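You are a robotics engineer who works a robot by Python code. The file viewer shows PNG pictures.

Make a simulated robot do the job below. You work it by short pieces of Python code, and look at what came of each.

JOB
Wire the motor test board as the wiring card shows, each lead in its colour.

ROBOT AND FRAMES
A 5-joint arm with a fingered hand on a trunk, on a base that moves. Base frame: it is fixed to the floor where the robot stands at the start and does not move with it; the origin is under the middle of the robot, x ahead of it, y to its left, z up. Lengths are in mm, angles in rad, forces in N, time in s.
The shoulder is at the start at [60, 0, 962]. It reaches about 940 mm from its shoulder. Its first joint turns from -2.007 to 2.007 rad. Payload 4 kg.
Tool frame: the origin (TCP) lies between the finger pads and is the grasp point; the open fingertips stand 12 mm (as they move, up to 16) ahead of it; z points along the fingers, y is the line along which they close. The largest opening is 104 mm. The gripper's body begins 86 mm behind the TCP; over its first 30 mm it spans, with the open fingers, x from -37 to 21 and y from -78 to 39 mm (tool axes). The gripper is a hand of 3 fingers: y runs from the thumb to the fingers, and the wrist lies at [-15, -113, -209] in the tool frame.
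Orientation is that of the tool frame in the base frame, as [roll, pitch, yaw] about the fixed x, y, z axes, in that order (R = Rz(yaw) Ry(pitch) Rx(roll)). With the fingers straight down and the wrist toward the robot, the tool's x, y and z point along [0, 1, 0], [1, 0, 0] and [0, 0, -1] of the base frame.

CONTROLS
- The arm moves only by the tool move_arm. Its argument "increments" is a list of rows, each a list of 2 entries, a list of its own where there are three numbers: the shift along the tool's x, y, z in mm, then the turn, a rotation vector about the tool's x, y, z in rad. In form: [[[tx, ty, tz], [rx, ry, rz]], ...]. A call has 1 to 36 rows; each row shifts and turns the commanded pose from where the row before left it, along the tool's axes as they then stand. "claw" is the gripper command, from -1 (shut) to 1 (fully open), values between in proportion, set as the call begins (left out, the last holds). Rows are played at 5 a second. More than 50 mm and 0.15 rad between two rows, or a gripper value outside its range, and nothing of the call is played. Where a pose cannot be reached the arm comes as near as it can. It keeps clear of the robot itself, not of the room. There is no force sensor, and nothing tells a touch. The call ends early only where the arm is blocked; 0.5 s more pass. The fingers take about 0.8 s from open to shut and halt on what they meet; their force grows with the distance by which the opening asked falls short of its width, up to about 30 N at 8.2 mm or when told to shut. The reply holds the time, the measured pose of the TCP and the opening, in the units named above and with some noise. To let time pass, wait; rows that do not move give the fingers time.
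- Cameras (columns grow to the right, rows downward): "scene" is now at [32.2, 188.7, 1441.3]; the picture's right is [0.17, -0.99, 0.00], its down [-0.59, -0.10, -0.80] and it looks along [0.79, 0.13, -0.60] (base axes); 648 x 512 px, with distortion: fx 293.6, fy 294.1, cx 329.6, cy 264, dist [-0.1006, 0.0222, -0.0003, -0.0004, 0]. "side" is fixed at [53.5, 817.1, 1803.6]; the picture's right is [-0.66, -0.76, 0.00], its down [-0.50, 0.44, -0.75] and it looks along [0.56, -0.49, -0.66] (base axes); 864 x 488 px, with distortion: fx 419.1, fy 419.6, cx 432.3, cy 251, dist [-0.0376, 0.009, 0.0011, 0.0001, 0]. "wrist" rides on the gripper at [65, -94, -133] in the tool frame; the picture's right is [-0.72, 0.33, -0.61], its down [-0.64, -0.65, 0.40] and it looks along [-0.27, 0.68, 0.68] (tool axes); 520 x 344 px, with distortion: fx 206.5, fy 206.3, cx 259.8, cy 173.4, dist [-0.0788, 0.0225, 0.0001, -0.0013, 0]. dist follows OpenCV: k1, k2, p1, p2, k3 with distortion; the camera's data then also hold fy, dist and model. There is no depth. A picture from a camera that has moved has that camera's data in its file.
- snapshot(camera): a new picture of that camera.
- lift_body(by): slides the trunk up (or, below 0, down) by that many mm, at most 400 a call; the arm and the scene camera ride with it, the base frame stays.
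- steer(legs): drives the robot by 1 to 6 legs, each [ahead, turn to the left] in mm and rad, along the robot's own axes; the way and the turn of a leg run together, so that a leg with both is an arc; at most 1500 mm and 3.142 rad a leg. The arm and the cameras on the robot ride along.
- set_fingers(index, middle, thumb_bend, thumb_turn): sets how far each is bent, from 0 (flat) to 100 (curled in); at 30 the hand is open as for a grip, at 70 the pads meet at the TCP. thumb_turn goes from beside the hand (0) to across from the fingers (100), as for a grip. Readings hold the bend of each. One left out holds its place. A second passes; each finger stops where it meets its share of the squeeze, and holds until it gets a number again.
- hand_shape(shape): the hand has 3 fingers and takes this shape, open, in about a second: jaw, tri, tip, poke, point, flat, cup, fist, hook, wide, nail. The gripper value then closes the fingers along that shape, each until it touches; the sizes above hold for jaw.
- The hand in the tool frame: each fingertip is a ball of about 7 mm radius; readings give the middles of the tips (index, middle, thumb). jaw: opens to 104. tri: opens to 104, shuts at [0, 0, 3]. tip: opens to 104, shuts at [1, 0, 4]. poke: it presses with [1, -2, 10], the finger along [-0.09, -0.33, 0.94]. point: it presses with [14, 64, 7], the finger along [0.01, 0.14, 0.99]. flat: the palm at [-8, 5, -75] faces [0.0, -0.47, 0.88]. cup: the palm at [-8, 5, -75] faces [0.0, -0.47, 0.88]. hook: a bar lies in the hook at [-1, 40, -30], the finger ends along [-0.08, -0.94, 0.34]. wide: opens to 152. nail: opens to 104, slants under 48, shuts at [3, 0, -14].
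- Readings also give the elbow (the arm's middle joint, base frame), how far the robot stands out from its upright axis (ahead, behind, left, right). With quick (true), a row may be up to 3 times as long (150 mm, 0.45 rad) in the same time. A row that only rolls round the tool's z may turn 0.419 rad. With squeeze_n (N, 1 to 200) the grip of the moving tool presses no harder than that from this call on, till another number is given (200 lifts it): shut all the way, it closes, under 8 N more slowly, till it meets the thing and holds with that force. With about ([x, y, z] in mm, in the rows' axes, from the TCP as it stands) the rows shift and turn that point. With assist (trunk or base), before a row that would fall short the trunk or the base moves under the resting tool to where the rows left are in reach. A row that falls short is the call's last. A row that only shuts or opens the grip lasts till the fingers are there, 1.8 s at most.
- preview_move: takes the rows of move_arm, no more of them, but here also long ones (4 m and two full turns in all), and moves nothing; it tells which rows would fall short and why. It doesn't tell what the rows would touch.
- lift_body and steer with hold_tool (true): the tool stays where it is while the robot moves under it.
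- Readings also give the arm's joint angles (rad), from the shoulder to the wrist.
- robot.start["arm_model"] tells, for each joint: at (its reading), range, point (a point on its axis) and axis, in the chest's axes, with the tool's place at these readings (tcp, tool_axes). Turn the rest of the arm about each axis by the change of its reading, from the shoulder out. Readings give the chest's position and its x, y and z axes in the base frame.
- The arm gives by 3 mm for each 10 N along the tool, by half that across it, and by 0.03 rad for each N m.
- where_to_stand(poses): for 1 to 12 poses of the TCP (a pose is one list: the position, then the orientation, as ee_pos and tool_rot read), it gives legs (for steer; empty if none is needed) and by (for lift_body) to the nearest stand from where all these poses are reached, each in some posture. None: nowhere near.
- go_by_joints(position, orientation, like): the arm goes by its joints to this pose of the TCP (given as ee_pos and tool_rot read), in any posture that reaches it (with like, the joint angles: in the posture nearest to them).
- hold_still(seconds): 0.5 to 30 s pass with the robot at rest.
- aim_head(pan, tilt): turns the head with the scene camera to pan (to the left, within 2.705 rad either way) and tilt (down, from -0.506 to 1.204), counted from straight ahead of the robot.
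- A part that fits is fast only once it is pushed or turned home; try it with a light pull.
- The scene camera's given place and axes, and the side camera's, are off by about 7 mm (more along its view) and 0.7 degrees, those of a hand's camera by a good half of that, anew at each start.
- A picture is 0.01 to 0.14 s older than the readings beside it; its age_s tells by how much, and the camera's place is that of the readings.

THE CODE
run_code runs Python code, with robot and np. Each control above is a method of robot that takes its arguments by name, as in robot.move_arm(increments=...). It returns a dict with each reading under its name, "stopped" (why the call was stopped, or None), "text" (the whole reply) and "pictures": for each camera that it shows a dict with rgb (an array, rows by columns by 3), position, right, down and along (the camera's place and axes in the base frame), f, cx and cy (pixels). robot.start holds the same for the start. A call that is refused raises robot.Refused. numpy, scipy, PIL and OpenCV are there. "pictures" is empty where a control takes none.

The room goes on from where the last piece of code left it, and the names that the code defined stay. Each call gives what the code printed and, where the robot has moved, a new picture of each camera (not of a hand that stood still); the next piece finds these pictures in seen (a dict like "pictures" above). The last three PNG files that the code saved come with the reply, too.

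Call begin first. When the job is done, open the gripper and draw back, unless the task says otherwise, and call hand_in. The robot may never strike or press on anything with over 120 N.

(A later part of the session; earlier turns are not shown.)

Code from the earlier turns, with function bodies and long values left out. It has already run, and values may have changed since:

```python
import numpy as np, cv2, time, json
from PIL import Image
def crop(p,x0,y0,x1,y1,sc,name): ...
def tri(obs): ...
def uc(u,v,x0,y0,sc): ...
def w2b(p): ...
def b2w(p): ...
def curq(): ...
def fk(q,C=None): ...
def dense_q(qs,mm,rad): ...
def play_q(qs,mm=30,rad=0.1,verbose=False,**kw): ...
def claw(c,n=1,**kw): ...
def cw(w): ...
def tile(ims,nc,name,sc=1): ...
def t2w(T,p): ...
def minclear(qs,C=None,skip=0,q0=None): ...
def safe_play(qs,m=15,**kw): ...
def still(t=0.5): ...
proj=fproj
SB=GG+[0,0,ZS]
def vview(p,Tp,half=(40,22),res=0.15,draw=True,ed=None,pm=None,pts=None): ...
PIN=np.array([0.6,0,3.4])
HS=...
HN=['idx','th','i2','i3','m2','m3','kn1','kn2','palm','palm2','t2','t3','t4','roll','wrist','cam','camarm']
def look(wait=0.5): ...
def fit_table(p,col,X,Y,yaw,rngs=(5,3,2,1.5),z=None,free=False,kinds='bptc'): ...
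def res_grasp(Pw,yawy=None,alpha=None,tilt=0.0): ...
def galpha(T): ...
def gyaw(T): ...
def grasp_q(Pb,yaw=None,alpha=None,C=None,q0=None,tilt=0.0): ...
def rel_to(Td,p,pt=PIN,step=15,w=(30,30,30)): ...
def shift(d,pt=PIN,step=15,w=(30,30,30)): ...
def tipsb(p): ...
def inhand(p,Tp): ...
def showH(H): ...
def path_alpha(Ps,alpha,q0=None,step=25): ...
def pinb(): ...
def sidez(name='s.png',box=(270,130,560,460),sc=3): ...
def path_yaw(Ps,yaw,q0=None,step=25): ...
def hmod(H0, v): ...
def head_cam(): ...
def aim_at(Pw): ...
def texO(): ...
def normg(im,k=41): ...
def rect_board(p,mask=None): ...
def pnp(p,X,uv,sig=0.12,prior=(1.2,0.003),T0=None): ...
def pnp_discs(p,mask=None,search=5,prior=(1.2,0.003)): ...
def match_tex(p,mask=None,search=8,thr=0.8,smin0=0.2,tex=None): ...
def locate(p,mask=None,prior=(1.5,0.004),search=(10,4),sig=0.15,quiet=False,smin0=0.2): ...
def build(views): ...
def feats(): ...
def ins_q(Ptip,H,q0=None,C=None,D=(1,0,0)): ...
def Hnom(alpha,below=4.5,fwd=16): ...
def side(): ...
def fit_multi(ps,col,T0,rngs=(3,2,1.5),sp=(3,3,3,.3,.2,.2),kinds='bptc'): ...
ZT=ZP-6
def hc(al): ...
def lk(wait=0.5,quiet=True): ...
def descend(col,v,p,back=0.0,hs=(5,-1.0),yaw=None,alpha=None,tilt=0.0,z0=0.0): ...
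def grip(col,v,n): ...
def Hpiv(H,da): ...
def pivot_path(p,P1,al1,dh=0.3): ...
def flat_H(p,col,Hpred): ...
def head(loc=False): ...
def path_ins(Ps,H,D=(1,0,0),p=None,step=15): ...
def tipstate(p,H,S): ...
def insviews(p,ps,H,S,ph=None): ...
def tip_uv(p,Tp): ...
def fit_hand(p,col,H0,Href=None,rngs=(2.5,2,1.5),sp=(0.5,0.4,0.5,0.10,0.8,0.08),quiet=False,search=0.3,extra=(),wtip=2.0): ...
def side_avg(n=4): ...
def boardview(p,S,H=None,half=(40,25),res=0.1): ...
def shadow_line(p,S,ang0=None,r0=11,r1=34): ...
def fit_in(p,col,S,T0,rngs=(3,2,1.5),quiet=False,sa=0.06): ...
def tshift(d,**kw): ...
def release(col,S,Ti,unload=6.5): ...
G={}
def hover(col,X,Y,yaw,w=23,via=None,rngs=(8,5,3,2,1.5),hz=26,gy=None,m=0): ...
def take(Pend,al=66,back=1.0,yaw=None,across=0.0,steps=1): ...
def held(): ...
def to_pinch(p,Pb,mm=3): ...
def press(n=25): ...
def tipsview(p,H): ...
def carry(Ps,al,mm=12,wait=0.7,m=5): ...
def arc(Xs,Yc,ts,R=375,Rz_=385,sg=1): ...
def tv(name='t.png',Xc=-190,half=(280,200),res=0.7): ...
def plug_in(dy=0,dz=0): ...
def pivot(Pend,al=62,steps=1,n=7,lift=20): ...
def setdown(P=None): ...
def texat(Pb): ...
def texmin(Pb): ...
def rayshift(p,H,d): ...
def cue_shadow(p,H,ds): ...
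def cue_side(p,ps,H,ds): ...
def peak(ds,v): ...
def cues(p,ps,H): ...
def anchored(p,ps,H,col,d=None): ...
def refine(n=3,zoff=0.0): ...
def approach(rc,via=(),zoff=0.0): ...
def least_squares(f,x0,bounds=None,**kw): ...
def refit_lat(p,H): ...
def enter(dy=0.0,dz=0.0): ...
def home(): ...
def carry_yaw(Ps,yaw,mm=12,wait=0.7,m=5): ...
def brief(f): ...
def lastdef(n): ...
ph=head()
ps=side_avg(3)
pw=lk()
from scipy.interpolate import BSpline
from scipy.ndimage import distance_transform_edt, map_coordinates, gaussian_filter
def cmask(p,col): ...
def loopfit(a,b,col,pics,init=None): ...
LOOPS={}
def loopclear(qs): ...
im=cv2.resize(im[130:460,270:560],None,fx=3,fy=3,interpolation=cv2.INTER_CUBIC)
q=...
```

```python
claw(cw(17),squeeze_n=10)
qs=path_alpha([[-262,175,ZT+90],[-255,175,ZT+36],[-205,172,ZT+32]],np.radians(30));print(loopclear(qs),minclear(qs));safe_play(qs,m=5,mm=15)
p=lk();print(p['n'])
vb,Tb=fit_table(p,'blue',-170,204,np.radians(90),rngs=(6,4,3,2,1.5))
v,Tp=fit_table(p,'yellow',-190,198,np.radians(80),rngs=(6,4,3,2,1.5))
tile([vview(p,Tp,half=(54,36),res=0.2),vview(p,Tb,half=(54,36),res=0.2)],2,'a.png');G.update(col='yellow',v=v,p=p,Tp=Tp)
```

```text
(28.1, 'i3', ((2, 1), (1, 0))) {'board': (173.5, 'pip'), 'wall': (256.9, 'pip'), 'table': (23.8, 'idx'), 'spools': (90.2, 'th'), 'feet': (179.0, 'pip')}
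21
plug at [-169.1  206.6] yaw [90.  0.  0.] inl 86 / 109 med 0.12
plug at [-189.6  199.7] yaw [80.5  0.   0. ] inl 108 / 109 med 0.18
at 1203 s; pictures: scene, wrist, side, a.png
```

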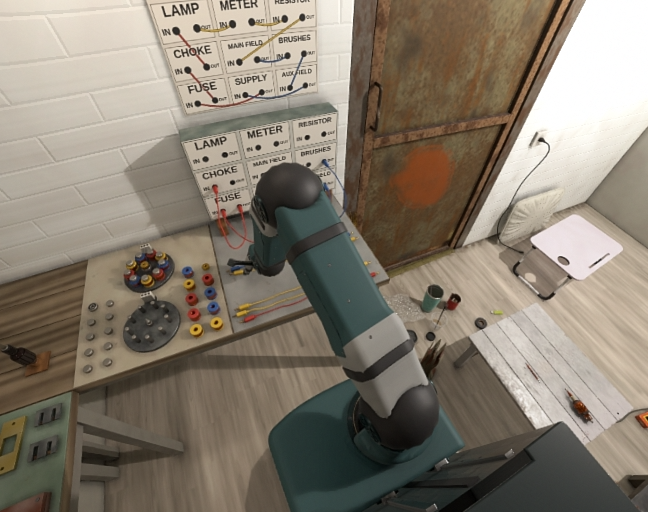

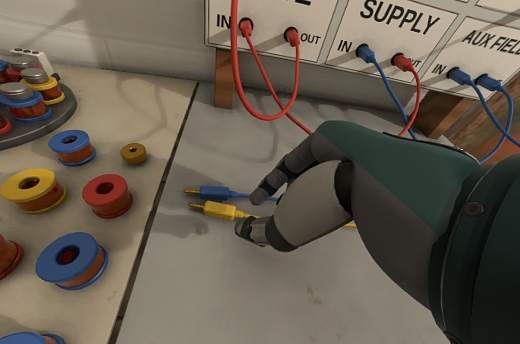

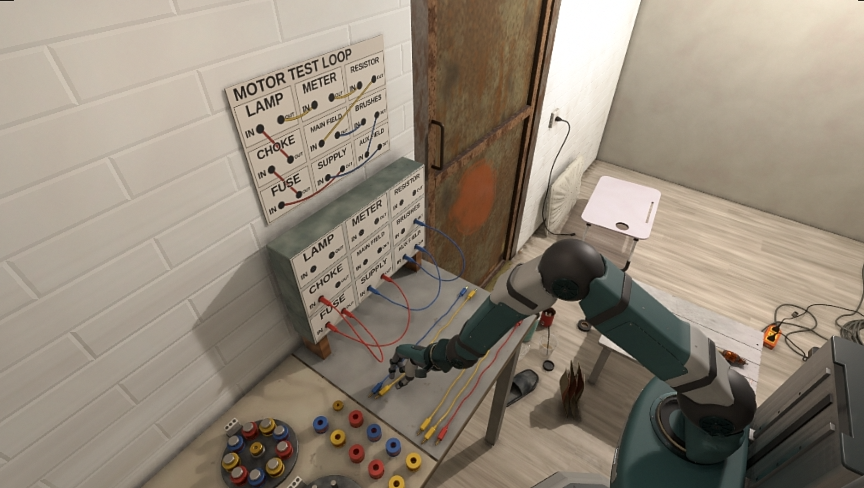

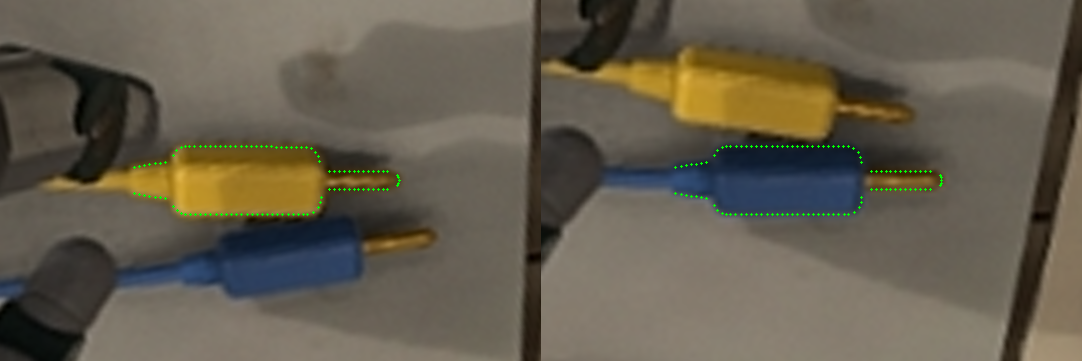

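```python
v=G['v'];d=np.array([np.cos(v[2]),np.sin(v[2])]);nrm=np.array([-d[1],d[0]])
def goto_p(Pb,alpha,mm=5):
    p=G['p'];q=grasp_q(Pb,alpha=np.radians(alpha),q0=curq());play_q(rel_to(fk(q),p),mm=mm,rad=0.05);p=lk();G['p']=p
    print('  n',p['n'],'pinch',(w2b(t2w(p['Tt'],PIN))-[0,0,ZT]).round(1));return p
P=v[:2]-26*d+1.5*nrm
p=goto_p([P[0],P[1],ZT+20],27)
p=goto_p([P[0],P[1],ZT+10.5],27);ims=[vview(p,G['Tp'],half=(54,36),res=0.2)]
P=v[:2]-3*d+2*nrm
p=goto_p([P[0],P[1],ZT+10.0],27,mm=3)
v,Tp=fit_table(p,'yellow',*v,rngs=(5,3,2,1.5));G.update(v=v,Tp=Tp)
ims.append(vview(p,Tp,half=(54,36),res=0.2));tile(ims,2,'a.png')
```

```text
n 19 pinch [-196.1  175.1   20.4]
  n 9 pinch [-195.1  173.3   10.2]
  n 12 pinch [-193.5  197.9   10.8]
plug at [-190.6  199.8] yaw [82.4  0.   0. ] inl 84 / 109 med 0.09
at 1209 s; pictures: scene, wrist, side, a.png
```

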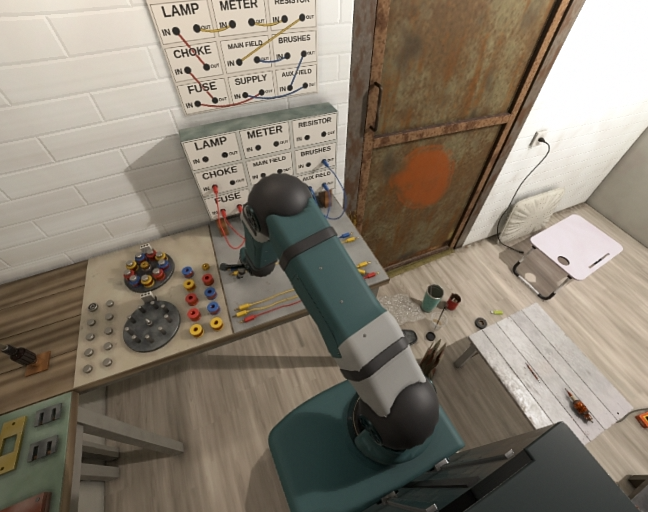

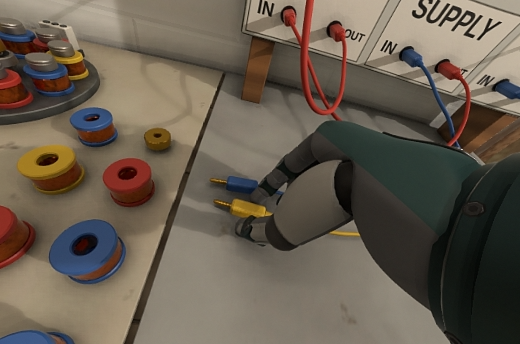

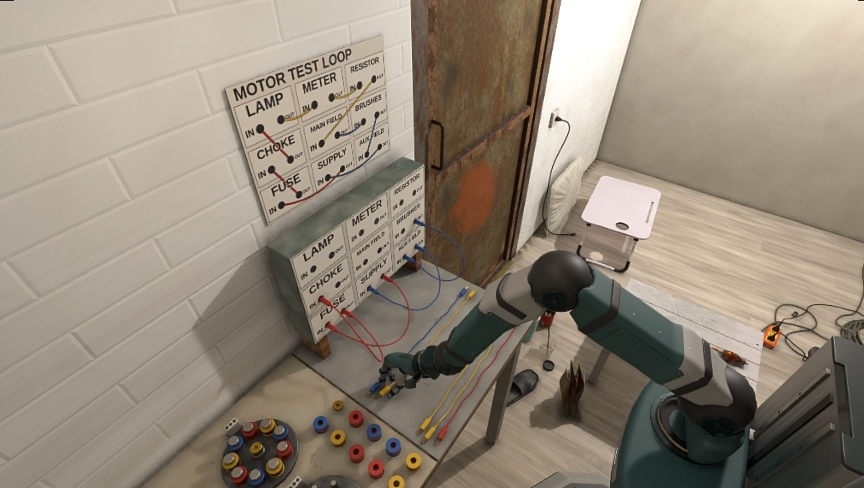

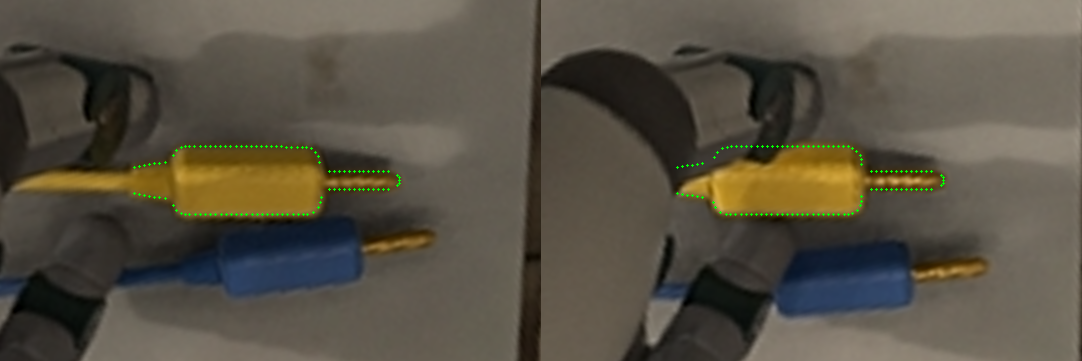

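```python
claw(-1,squeeze_n=4);p=lk(1.0);print(p['r']['fingertips'])
v,Tp=fit_table(p,'yellow',*G['v'],rngs=(4,3,2,1.5));H=inhand(p,Tp);showH(H);G.update(H=H,p=p,v=v);ims=[vview(p,Tp)]
a0=galpha(p['Tt'])
qs=pivot_path(p,(-232,193),a0,dh=0.8);safe_play(qs,m=-4,mm=6,rad=0.04);p=lk()
qs=pivot_path(p,(-262,190),13,dh=0.8);safe_play(qs,m=-4,mm=6,rad=0.04);p=lk()
G['H']=Hpiv(G['H'],np.radians(galpha(p['Tt'])-a0))
ims.append(setdown());tile(ims,2,'a.png');tv('t.png')
```

```text
[[1.0, 9.5, 4.5], [-9.5, -4.2, -54.3], [-0.1, -13.5, 4.1]]
plug at [-194.1  200.8] yaw [81.5  0.   0. ] inl 74 / 109 med 0.07
  in hand: centre [ 0.2 -0.8  8.5] tip [27.7 -5.8 22.5] alpha 27.0 skew -9.2 roll 0.1
plug at [-262.4  191.4] yaw [95.9  0.   0. ] inl 74 / 106 med 0.08
at 1221 s; pictures: scene, wrist, side, a.png, t.png
```

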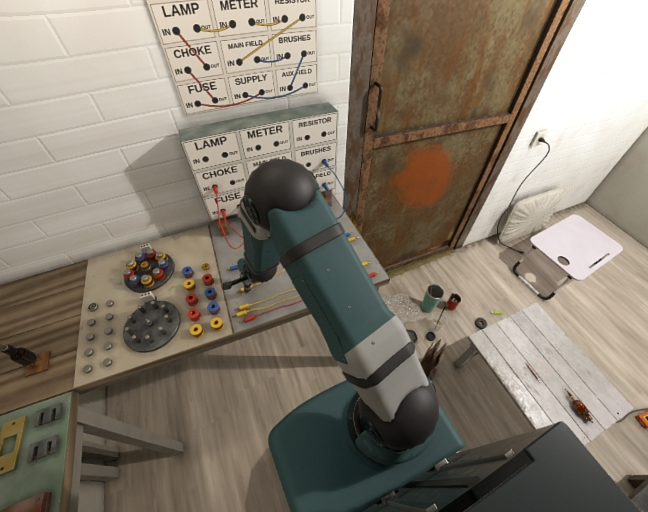

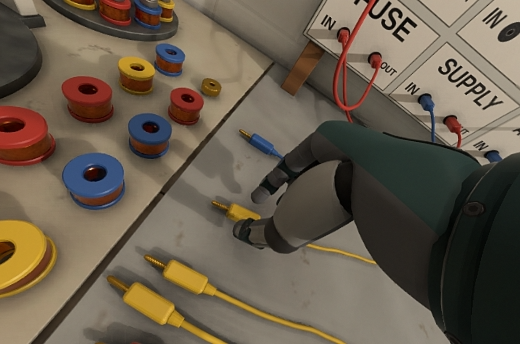

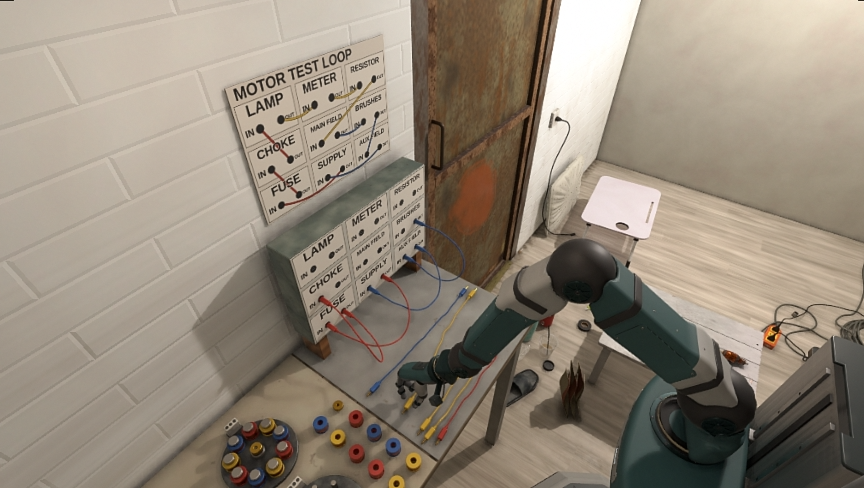

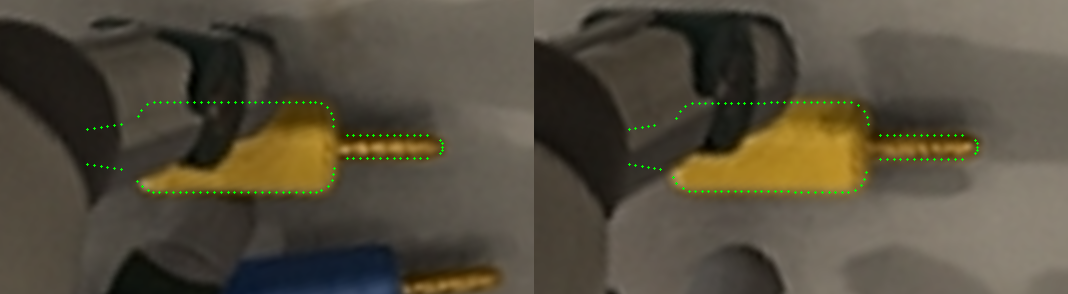

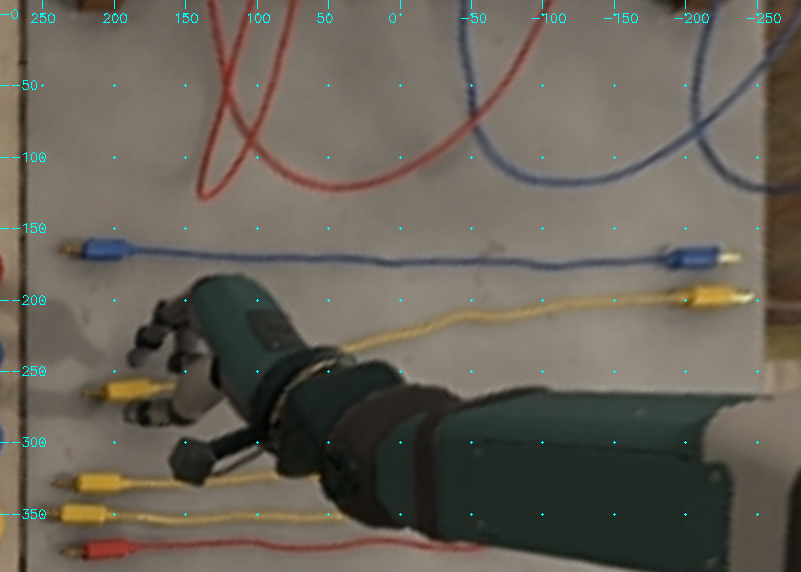

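```python
ims=take(None,back=1);claw(-1,squeeze_n=8);p=lk(0.6);G['H']=fit_hand(p,'yellow',G['H'],G['H']);G['Hr']=G['H']
play_q(shift([0,-3,25]),mm=8)
carry(arc((-262,-262),-185,[15,30,45,60,72],R=372,Rz_=380)+[[-262,-90,ZT+435]],10)
carry_yaw([[-297,-135,ZT+435]],90,mm=8,wait=4)
ps=side();ph=head();crop(ps,440,200,560,400,5,'a.png');crop(ph,270,130,420,330,5,'b.png')
```

```text
plug at [-262.3  191.6] yaw [95.8  0.   0. ] inl 76 / 105 med 0.07
  n 18 pinch along -0.2 across 0.9 height 15.7 alpha 7.4 skew -0.2
plug at [-262.5  191.3] yaw [95.8  0.   0. ] inl 82 / 105 med 0.11
  n 19 pinch along -1.4 across -0.5 height 9.3 alpha 7.1 skew 0.4
  tips [1.0, 9.5, 3.4] [0.1, -14.2, 2.5]
plug at [-263.5  191.1] yaw [98.  0.  0.] inl 73 / 105 med 0.09
  in hand: centre [ 1.6 -1.5  6.7] tip [32.6 -2.5 10.6] alpha 7.1 skew -1.8 roll 0.2
  fit 71/94  in hand: centre [ 1.6 -1.3  6.3] tip [32.7 -2.2 10.4] alpha 7.5 skew -1.7 roll 1.2
  fit 64/92  in hand: centre [ 2.2 -1.5  6.2] tip [33.5 -2.7  6.6] alpha 0.7 skew -2.2 roll 3.3
  at [-263.  -90. 1255.] tips dist 22.7
  fit 67/94  in hand: centre [ 2.  -1.4  6.4] tip [33.2 -1.   8. ] alpha 3.0 skew 0.7 roll 2.8
  at [-299. -135. 1259.] tips dist 22.7
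at 1252 s; pictures: scene, wrist, side, a.png, b.png
```

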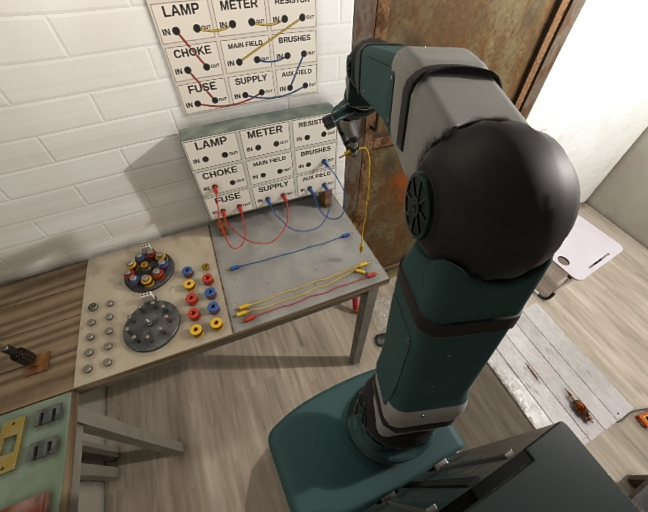

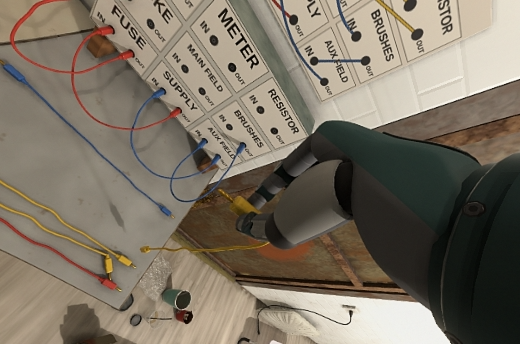

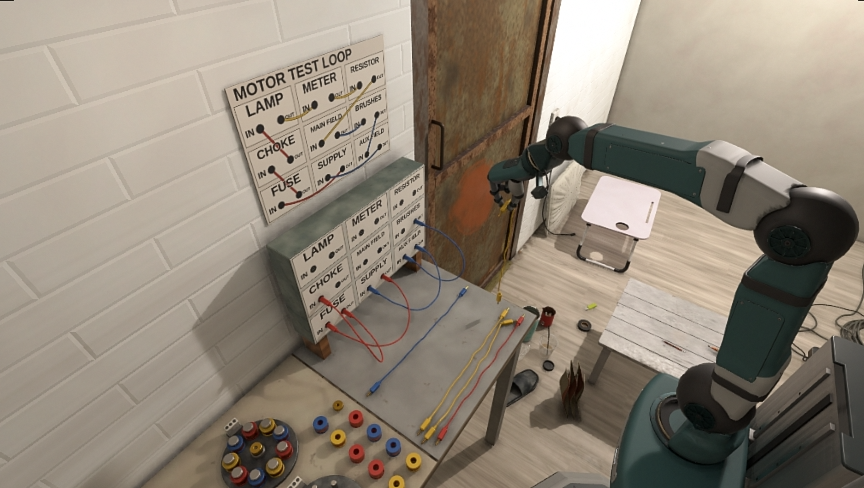

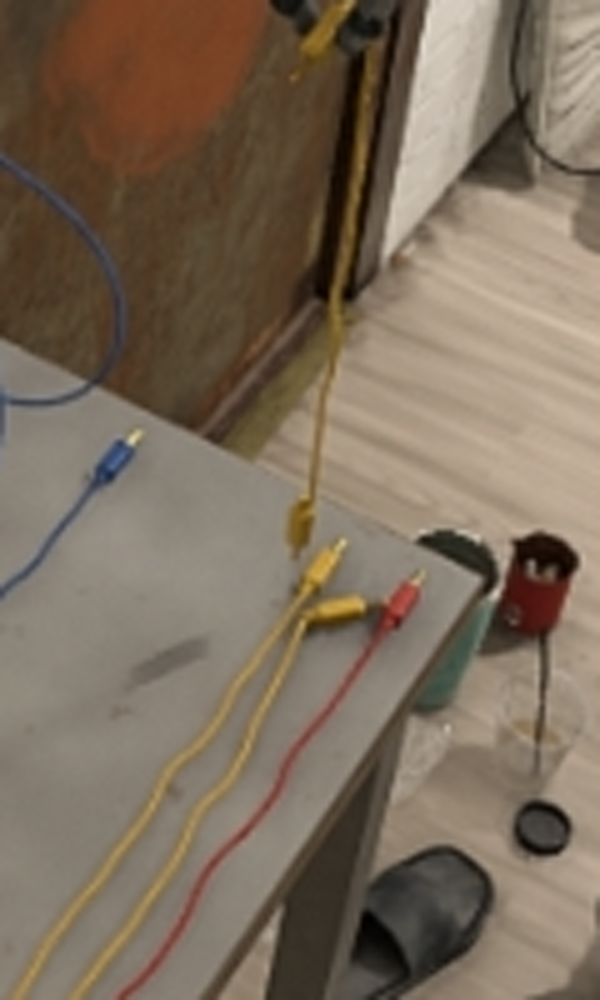

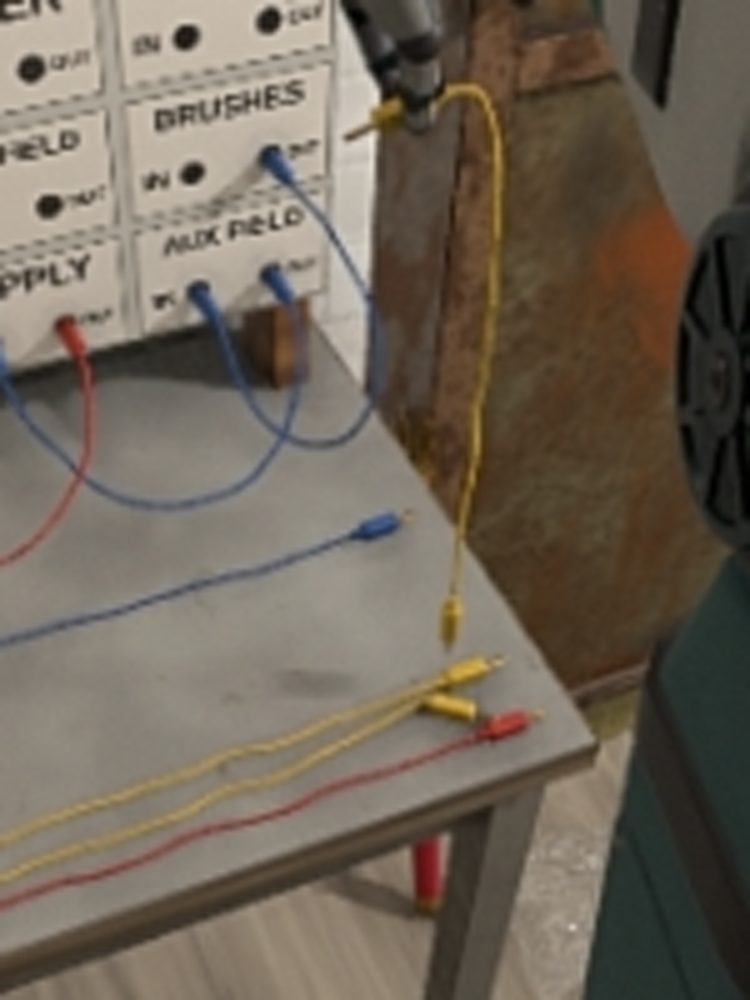

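```python
X,e=tri([(ps,uc(296,557,440,200,5)),(ph,uc(447,651,270,130,5))]);X=w2b(X);print(X,e,X-pinb())
LN=-294
dx=LN-X[0];P=pinb();zl=P[2]-(X[2]-ZT)
Ps=[[P[0]+dx*0.7,P[1]-228-X[1],P[2]-10],[P[0]+dx*0.7,P[1]-228-X[1]+8,zl-12]]
print(Ps)
carry_yaw(Ps,90,mm=5,wait=0.5)
carry_yaw(arc((LN,LN),-195,[72,60,48,36],R=395,Rz_=375),90,mm=10);tv('a.png')
```

```text
[-305.834 -193.561  842.605] [np.float64(0.6475938747669272), np.float64(0.6475938747668067)] [  -7.196  -58.443 -416.748]
[[np.float64(-290.35381536990394), np.float64(-169.55731579038942), np.float64(1249.3535395946094)], [np.float64(-290.35381536990394), np.float64(-161.55731579038942), np.float64(1228.4481556926203)]]
  fit 68/95  in hand: centre [ 2.2 -1.4  6.4] tip [33.4 -0.2  8.9] alpha 4.5 skew 2.2 roll 3.2
  at [-289. -162. 1228.] tips dist 22.7
  fit 72/94  in hand: centre [ 2.5 -1.6  6.2] tip [33.8 -2.2  6.9] alpha 1.2 skew -1.2 roll 4.3
  at [-294.  124. 1045.] tips dist 22.7
at 1270 s; pictures: scene, wrist, side, a.png
```

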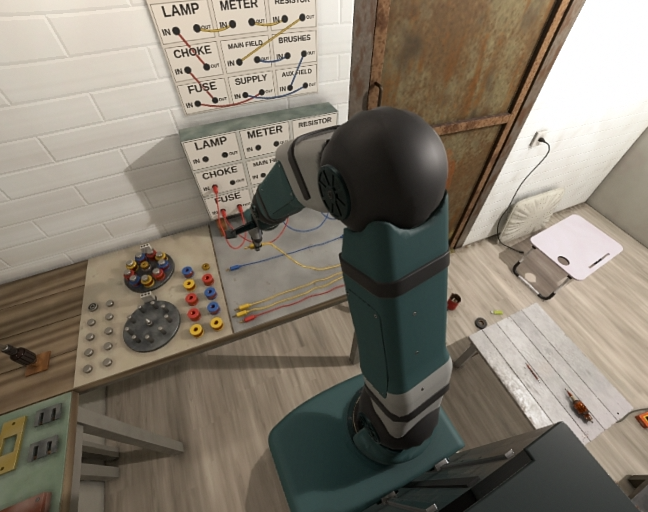

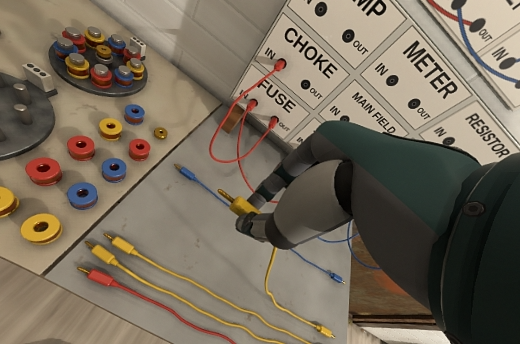

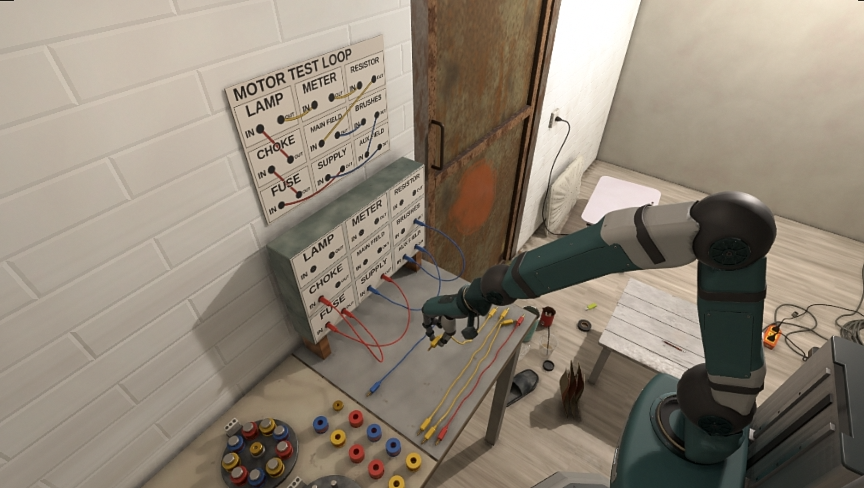

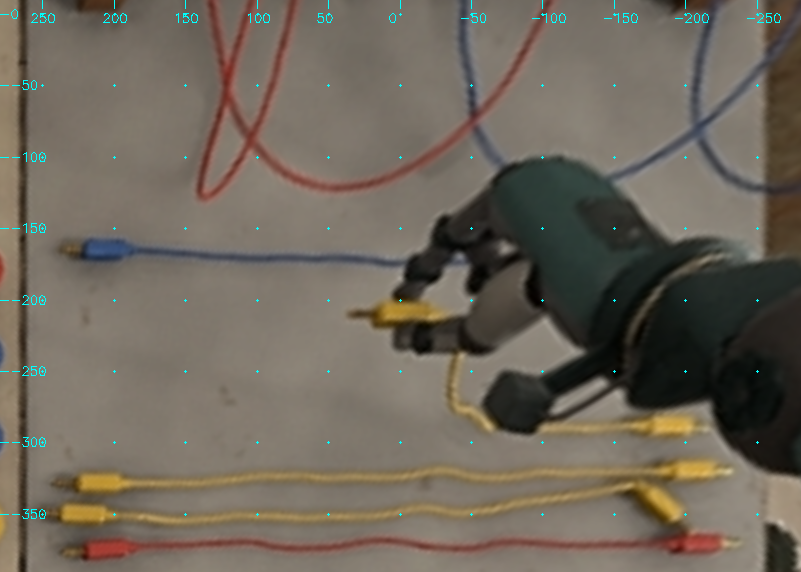

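```python
carry_yaw(arc((-295,-295),-178,[25,15,7],R=392,Rz_=375)+[[-295,213,ZT+35]],90,mm=10)
p=lk();to_pinch(p,[-295,213,ZT+19],mm=5);claw(cw(17),n=3,squeeze_n=6);still();play_q(shift([0,0,35]),mm=12)
claw(cw(21),squeeze_n=10)
qs=path_alpha([[-255,195,ZT+45],[-215,185,ZT+34],[-175,182,ZT+30]],np.radians(42));print(loopclear(qs),minclear(qs));safe_play(qs,m=5,mm=12)
p=lk();print(p['n'])
v,Tp=fit_table(p,'blue',-164,208,np.radians(88),rngs=(6,4,3,2,1.5));G.update(col='blue',v=v,p=p,Tp=Tp)
tile([vview(p,Tp,half=(54,36),res=0.2)],1,'a.png');tv('t.png')
```

```text
fit 69/95  in hand: centre [ 2.4 -1.5  6.4] tip [33.6 -2.   7.9] alpha 2.8 skew -0.9 roll 3.9
  at [-293.  214.  860.] tips dist 22.7
(21.9, 'i3', ((2, 1), (1, 0))) {'board': (151.5, 'pip'), 'wall': (233.8, 'pip'), 'table': (21.9, 'idx'), 'spools': (60.8, 'th'), 'feet': (154.1, 'dip')}
  locate: only 3
0
plug at [-163.8  206.3] yaw [89.  0.  0.] inl 96 / 110 med 0.09
at 1286 s; pictures: scene, wrist, side, a.png, t.png
```

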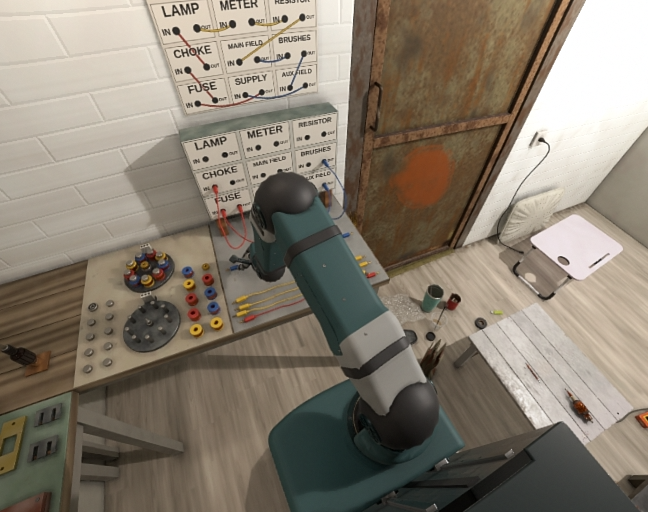

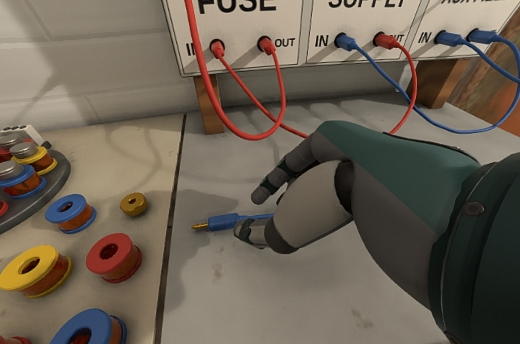

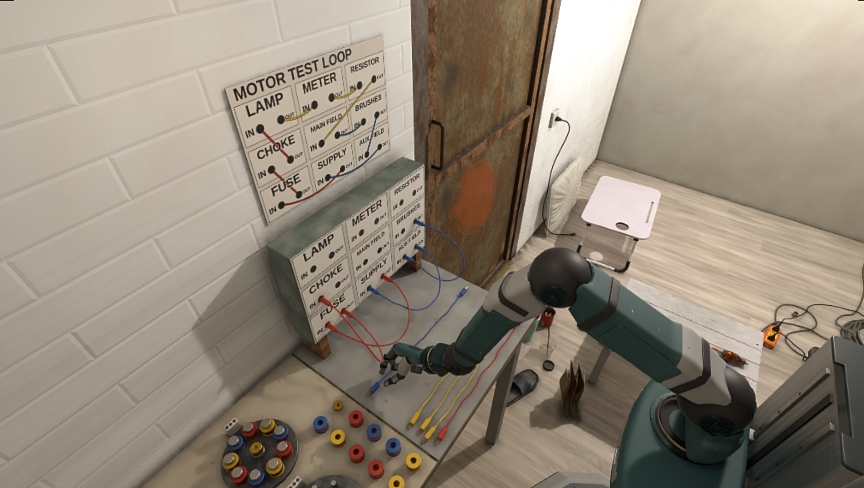

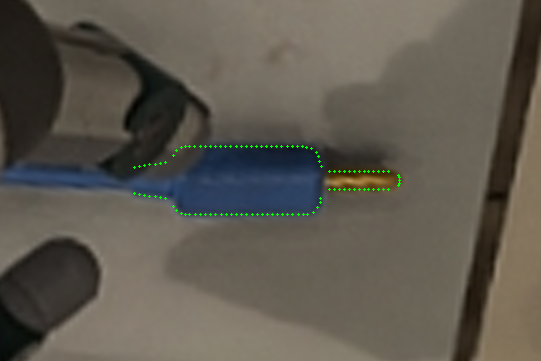

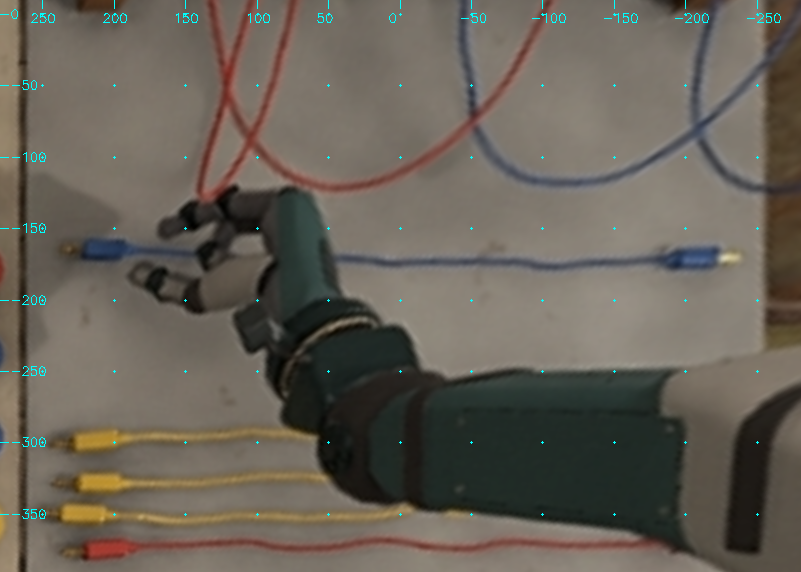

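```python
v=G['v']
print([loopclear([grasp_q([v[0],v[1]-1,ZT+z],alpha=np.radians(39))]) for z in (10,20)])
p=goto_p([v[0],v[1]-4,ZT+22],42)
v,Tp=fit_table(p,'blue',*v,rngs=(4,3,2,1.5))
p=goto_p([v[0],v[1]-1,ZT+10.3],39)
v,Tp=fit_table(p,'blue',*v,rngs=(4,3,2,1.5));ims=[vview(p,Tp)]
claw(-1,squeeze_n=4);p=lk(1.0);print(p['r']['fingertips'])
v,Tp=fit_table(p,'blue',v[0],v[1],v[2]-0.15,rngs=(7,5,3,2,1.5));H=inhand(p,Tp);showH(H);G.update(H=H,p=p,v=v);ims.append(vview(p,Tp));tile(ims,2,'a.png')
```

```text
[(7.3, 'mcp', ((2, 1), (1, 0))), (-0.2, 'mcp', ((2, 1), (1, 0)))]
  n 0 pinch [-163.3  201.6   21.5]
plug at [-163.5  206.2] yaw [89.6  0.   0. ] inl 71 / 110 med 0.05
  n 0 pinch [-161.8  207.3   10.3]
plug at [-162.5  207.9] yaw [89.1  0.   0. ] inl 76 / 109 med 0.11
[[1.3, 11.3, 3.7], [-9.5, -3.5, -53.1], [0.6, -12.9, 3.7]]
plug at [-162.3  207.7] yaw [79.6  0.   0. ] inl 68 / 110 med 0.07
  in hand: centre [-2.  -0.6  7. ] tip [21.3 -9.4 25.9] alpha 39.2 skew -16.4 roll 0.2
at 1292 s; pictures: scene, wrist, side, a.png
```

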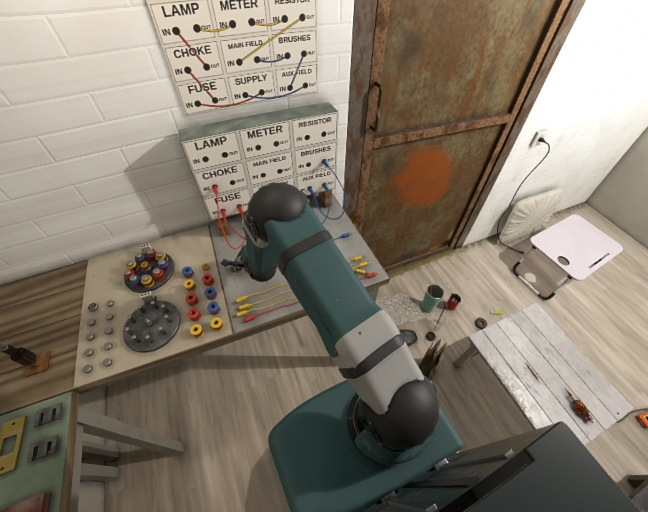

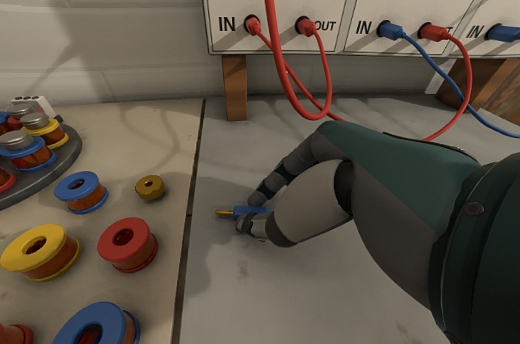

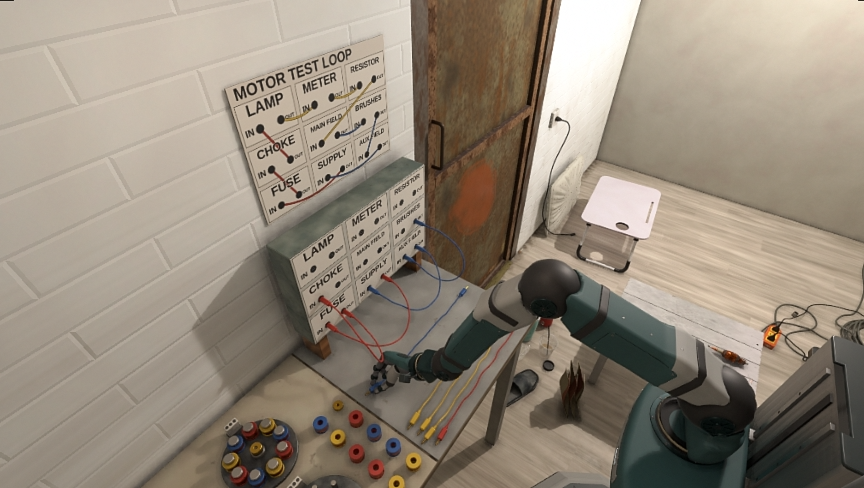

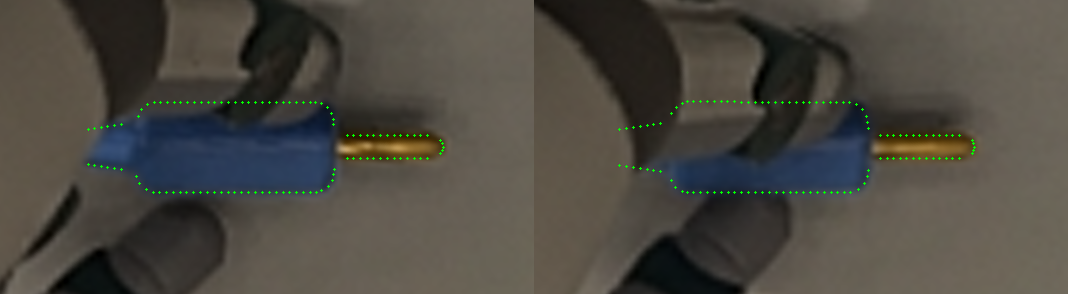

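```python
p=G['p'];a0=galpha(p['Tt'])
qs=pivot_path(p,(-215,195),a0,dh=0.8);safe_play(qs,m=-4,mm=6,rad=0.04);p=lk()
qs=pivot_path(p,(-240,190),22,dh=0.8);safe_play(qs,m=-4,mm=6,rad=0.04);p=lk()
G['H']=Hpiv(G['H'],np.radians(galpha(p['Tt'])-a0))
ims=[setdown()]
ims+=take(None,back=1);tile(ims,3,'a.png')
```

```text
plug at [-241.7  194.4] yaw [92.6  0.   0. ] inl 76 / 108 med 0.1
plug at [-242.1  194.2] yaw [92.5  0.   0. ] inl 81 / 108 med 0.08
  n 20 pinch along -0.1 across 0.9 height 13.9 alpha 9.8 skew -0.2
plug at [-241.9  194.3] yaw [92.4  0.   0. ] inl 84 / 109 med 0.12
  n 21 pinch along -1.1 across 0.3 height 9.6 alpha 9.5 skew 0.3
  tips [1.3, 8.6, 4.9] [-0.8, -13.4, 3.6]
plug at [-243.7  194.4] yaw [94.6  0.   0. ] inl 67 / 106 med 0.11
  in hand: centre [ 1.4 -1.5  7.3] tip [32.3 -2.6 12.4] alpha 9.4 skew -1.8 roll 0.3
at 1310 s; pictures: scene, wrist, side, a.png
```

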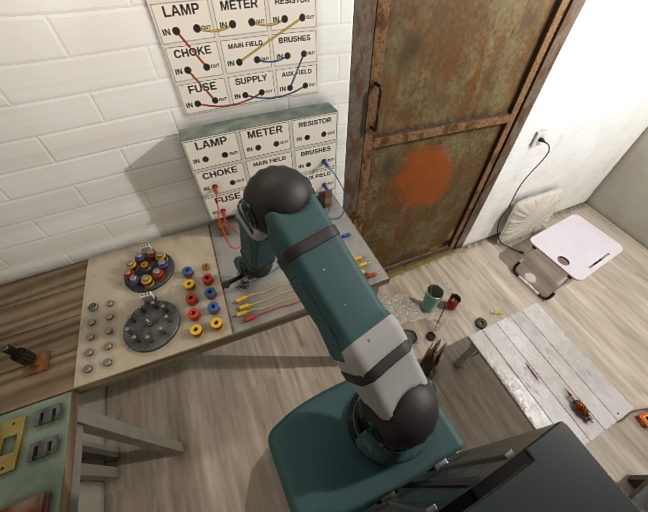

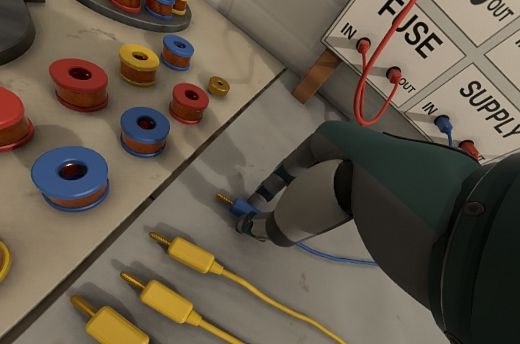

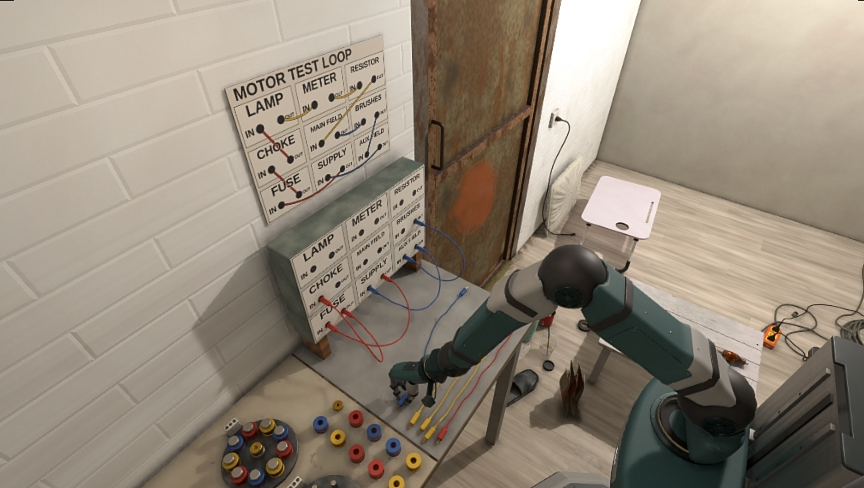

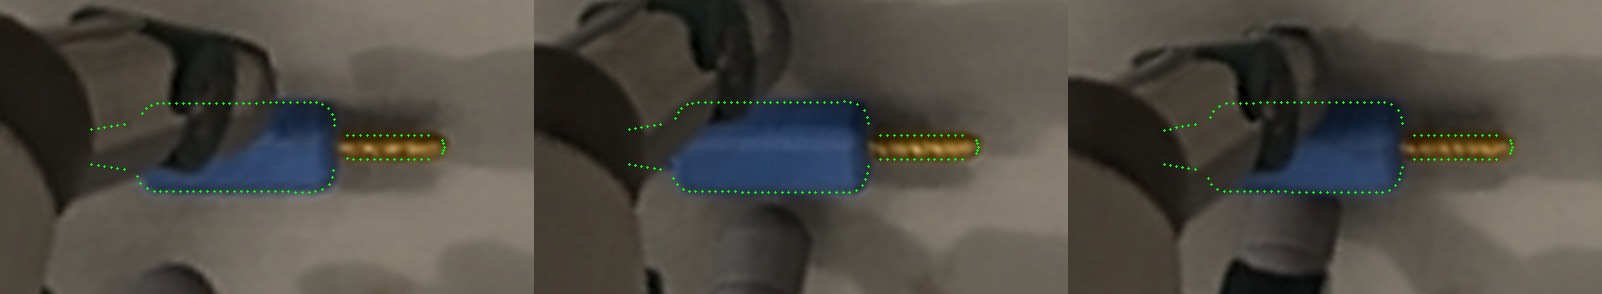

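```python
ims=pivot((-240,188)); tile(ims,3,'a.png')
if G['ok']:
    r=carry(arc((-245,-238),-185,[12,25,38],R=368),72)
    r=carry(arc((-230,-215),-185,[50,62,75],R=366)+[[-210,-100,ZT+455]],88,wait=1.5)
    sidez('s.png')
```

```text
plug at [-238.   192.4] yaw [56.2  0.   0. ] inl 51 / 84 med 0.21
  in hand: centre [ 0.9 -0.6  9.3] tip [15.4 -2.1 37. ] alpha 62.2 skew -2.7 roll 0.0
  n 8 height 8.5
  tips in plug frame: index [-20.6  -8.7   2.2] thumb [-19.9  10.6   4. ] dist 19.4 bend [69.0, 98.0, 68.0, 100.0]
  fit 62/87  in hand: centre [ 0.6 -0.8  8.2] tip [17.3 -4.3 34.5] alpha 57.5 skew -6.3 roll 2.3
  tips in plug frame: index [-19.2  -7.2   2.7] thumb [-17.8  10.6   3.4] dist 17.9 bend [70.0, 100.0, 67.0, 100.0]
  fit 56/89  in hand: centre [ 0.3 -1.3  8.2] tip [17.8 -5.7 33.8] alpha 55.6 skew -8.2 roll 4.7
  tips in plug frame: index [-19.3  -7.4   3.3] thumb [-18.7  11.2   0.8] dist 18.7 bend [70.0, 100.0, 68.0, 100.0]
grip ok False
at 1323 s; pictures: scene, wrist, side, a.png
```

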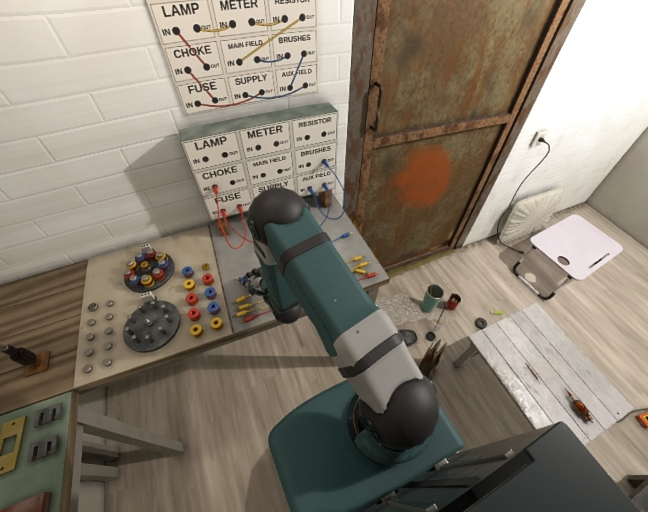

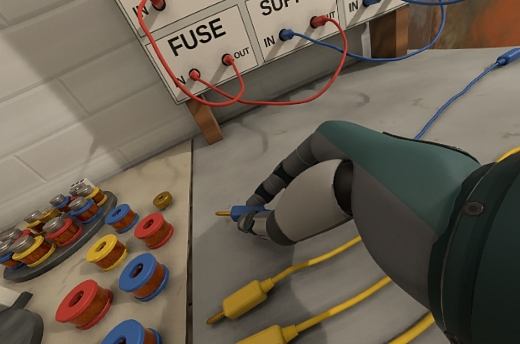

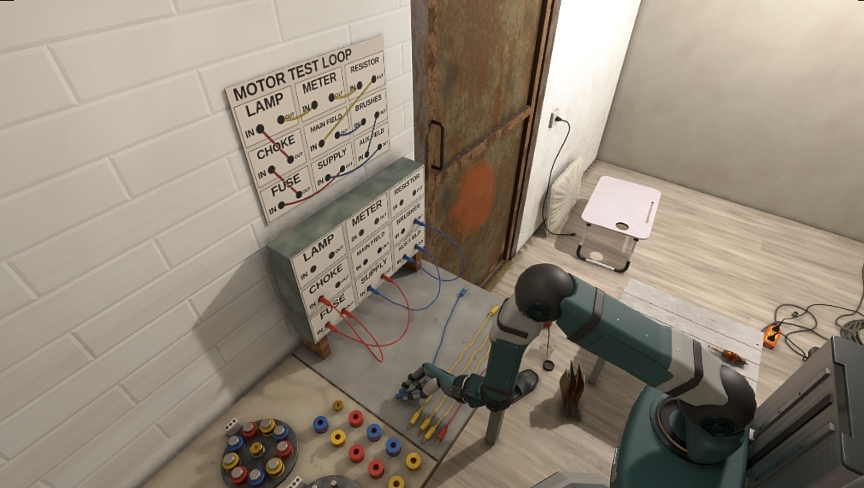

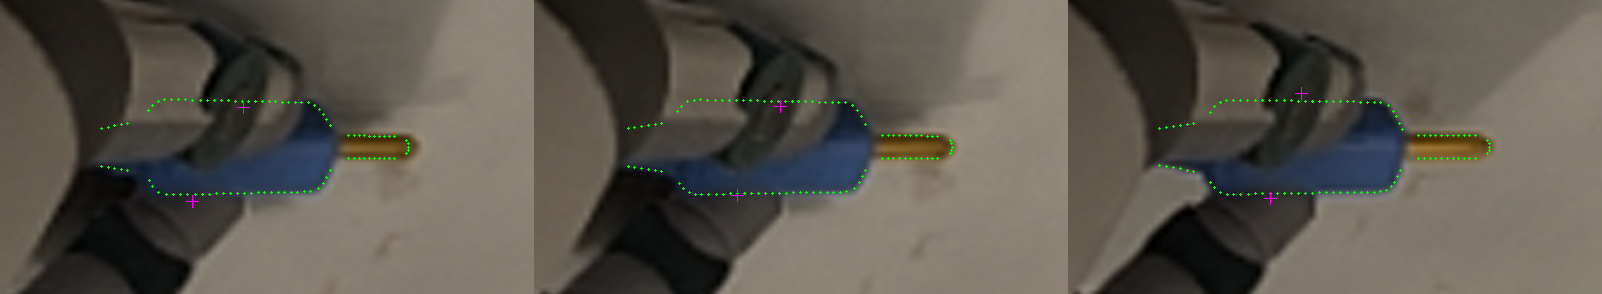

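```python
def redo(P,al=25):
    p=G['p'];a0=galpha(p['Tt'])
    play_q(path_alpha([[P[0],P[1],ZT+16]],np.radians(al)),mm=8,rad=0.05)
    p=lk();G['H']=Hpiv(G['H'],np.radians(galpha(p['Tt'])-a0))
    return setdown()
ims=[redo((-250,182),22)]
ims+=take(None,back=0.5);ims+=pivot((-236,195)); tile(ims,3,'a.png')
```

```text
plug at [-252.8  185.5] yaw [76.  0.  0.] inl 71 / 108 med 0.07
plug at [-252.5  185.7] yaw [75.6  0.   0. ] inl 75 / 110 med 0.05
  n 16 pinch along -0.7 across -0.0 height 16.8 alpha 23.0 skew 0.6
plug at [-252.9  185.6] yaw [75.7  0.   0. ] inl 80 / 110 med 0.06
  n 11 pinch along -0.7 across 0.3 height 10.8 alpha 23.5 skew -0.1
  tips [1.1, 9.2, 3.9] [1.0, -14.6, 2.7]
plug at [-254.5  186.7] yaw [76.4  0.   0. ] inl 69 / 108 med 0.07
  in hand: centre [-0.2 -1.2  8.1] tip [28.5 -1.7 20.6] alpha 23.6 skew -0.9 roll -0.2
plug at [-236.6  195.6] yaw [56.3  0.   0. ] inl 55 / 84 med 0.05
  in hand: centre [-0.8 -2.   5.5] tip [13.7 -3.4 33.2] alpha 62.3 skew -2.4 roll 0.0
  n 8 height 8.2
  tips in plug frame: index [-16.  -11.2   2.4] thumb [-15.6  11.8   3.5] dist 23.0 bend [67.0, 98.0, 66.0, 100.0]
  fit 55/84  in hand: centre [-0.4 -2.1  5.6] tip [13.9 -3.5 33.4] alpha 62.7 skew -2.4 roll 0.9
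  tips in plug frame: index [-15.2 -11.4   3.4] thumb [-16.   11.3   3.2] dist 22.7 bend [67.0, 100.0, 66.0, 100.0]
  fit 58/85  in hand: centre [-0.6 -2.3  5.7] tip [14.7 -4.4 32.9] alpha 60.7 skew -3.9 roll 1.1
  tips in plug frame: index [-15.8 -11.6   2.2] thumb [-15.9  10.1   1.1] dist 21.8 bend [66.0, 97.0, 68.0, 100.0]
grip ok True
at 1348 s; pictures: scene, wrist, side, a.png
```

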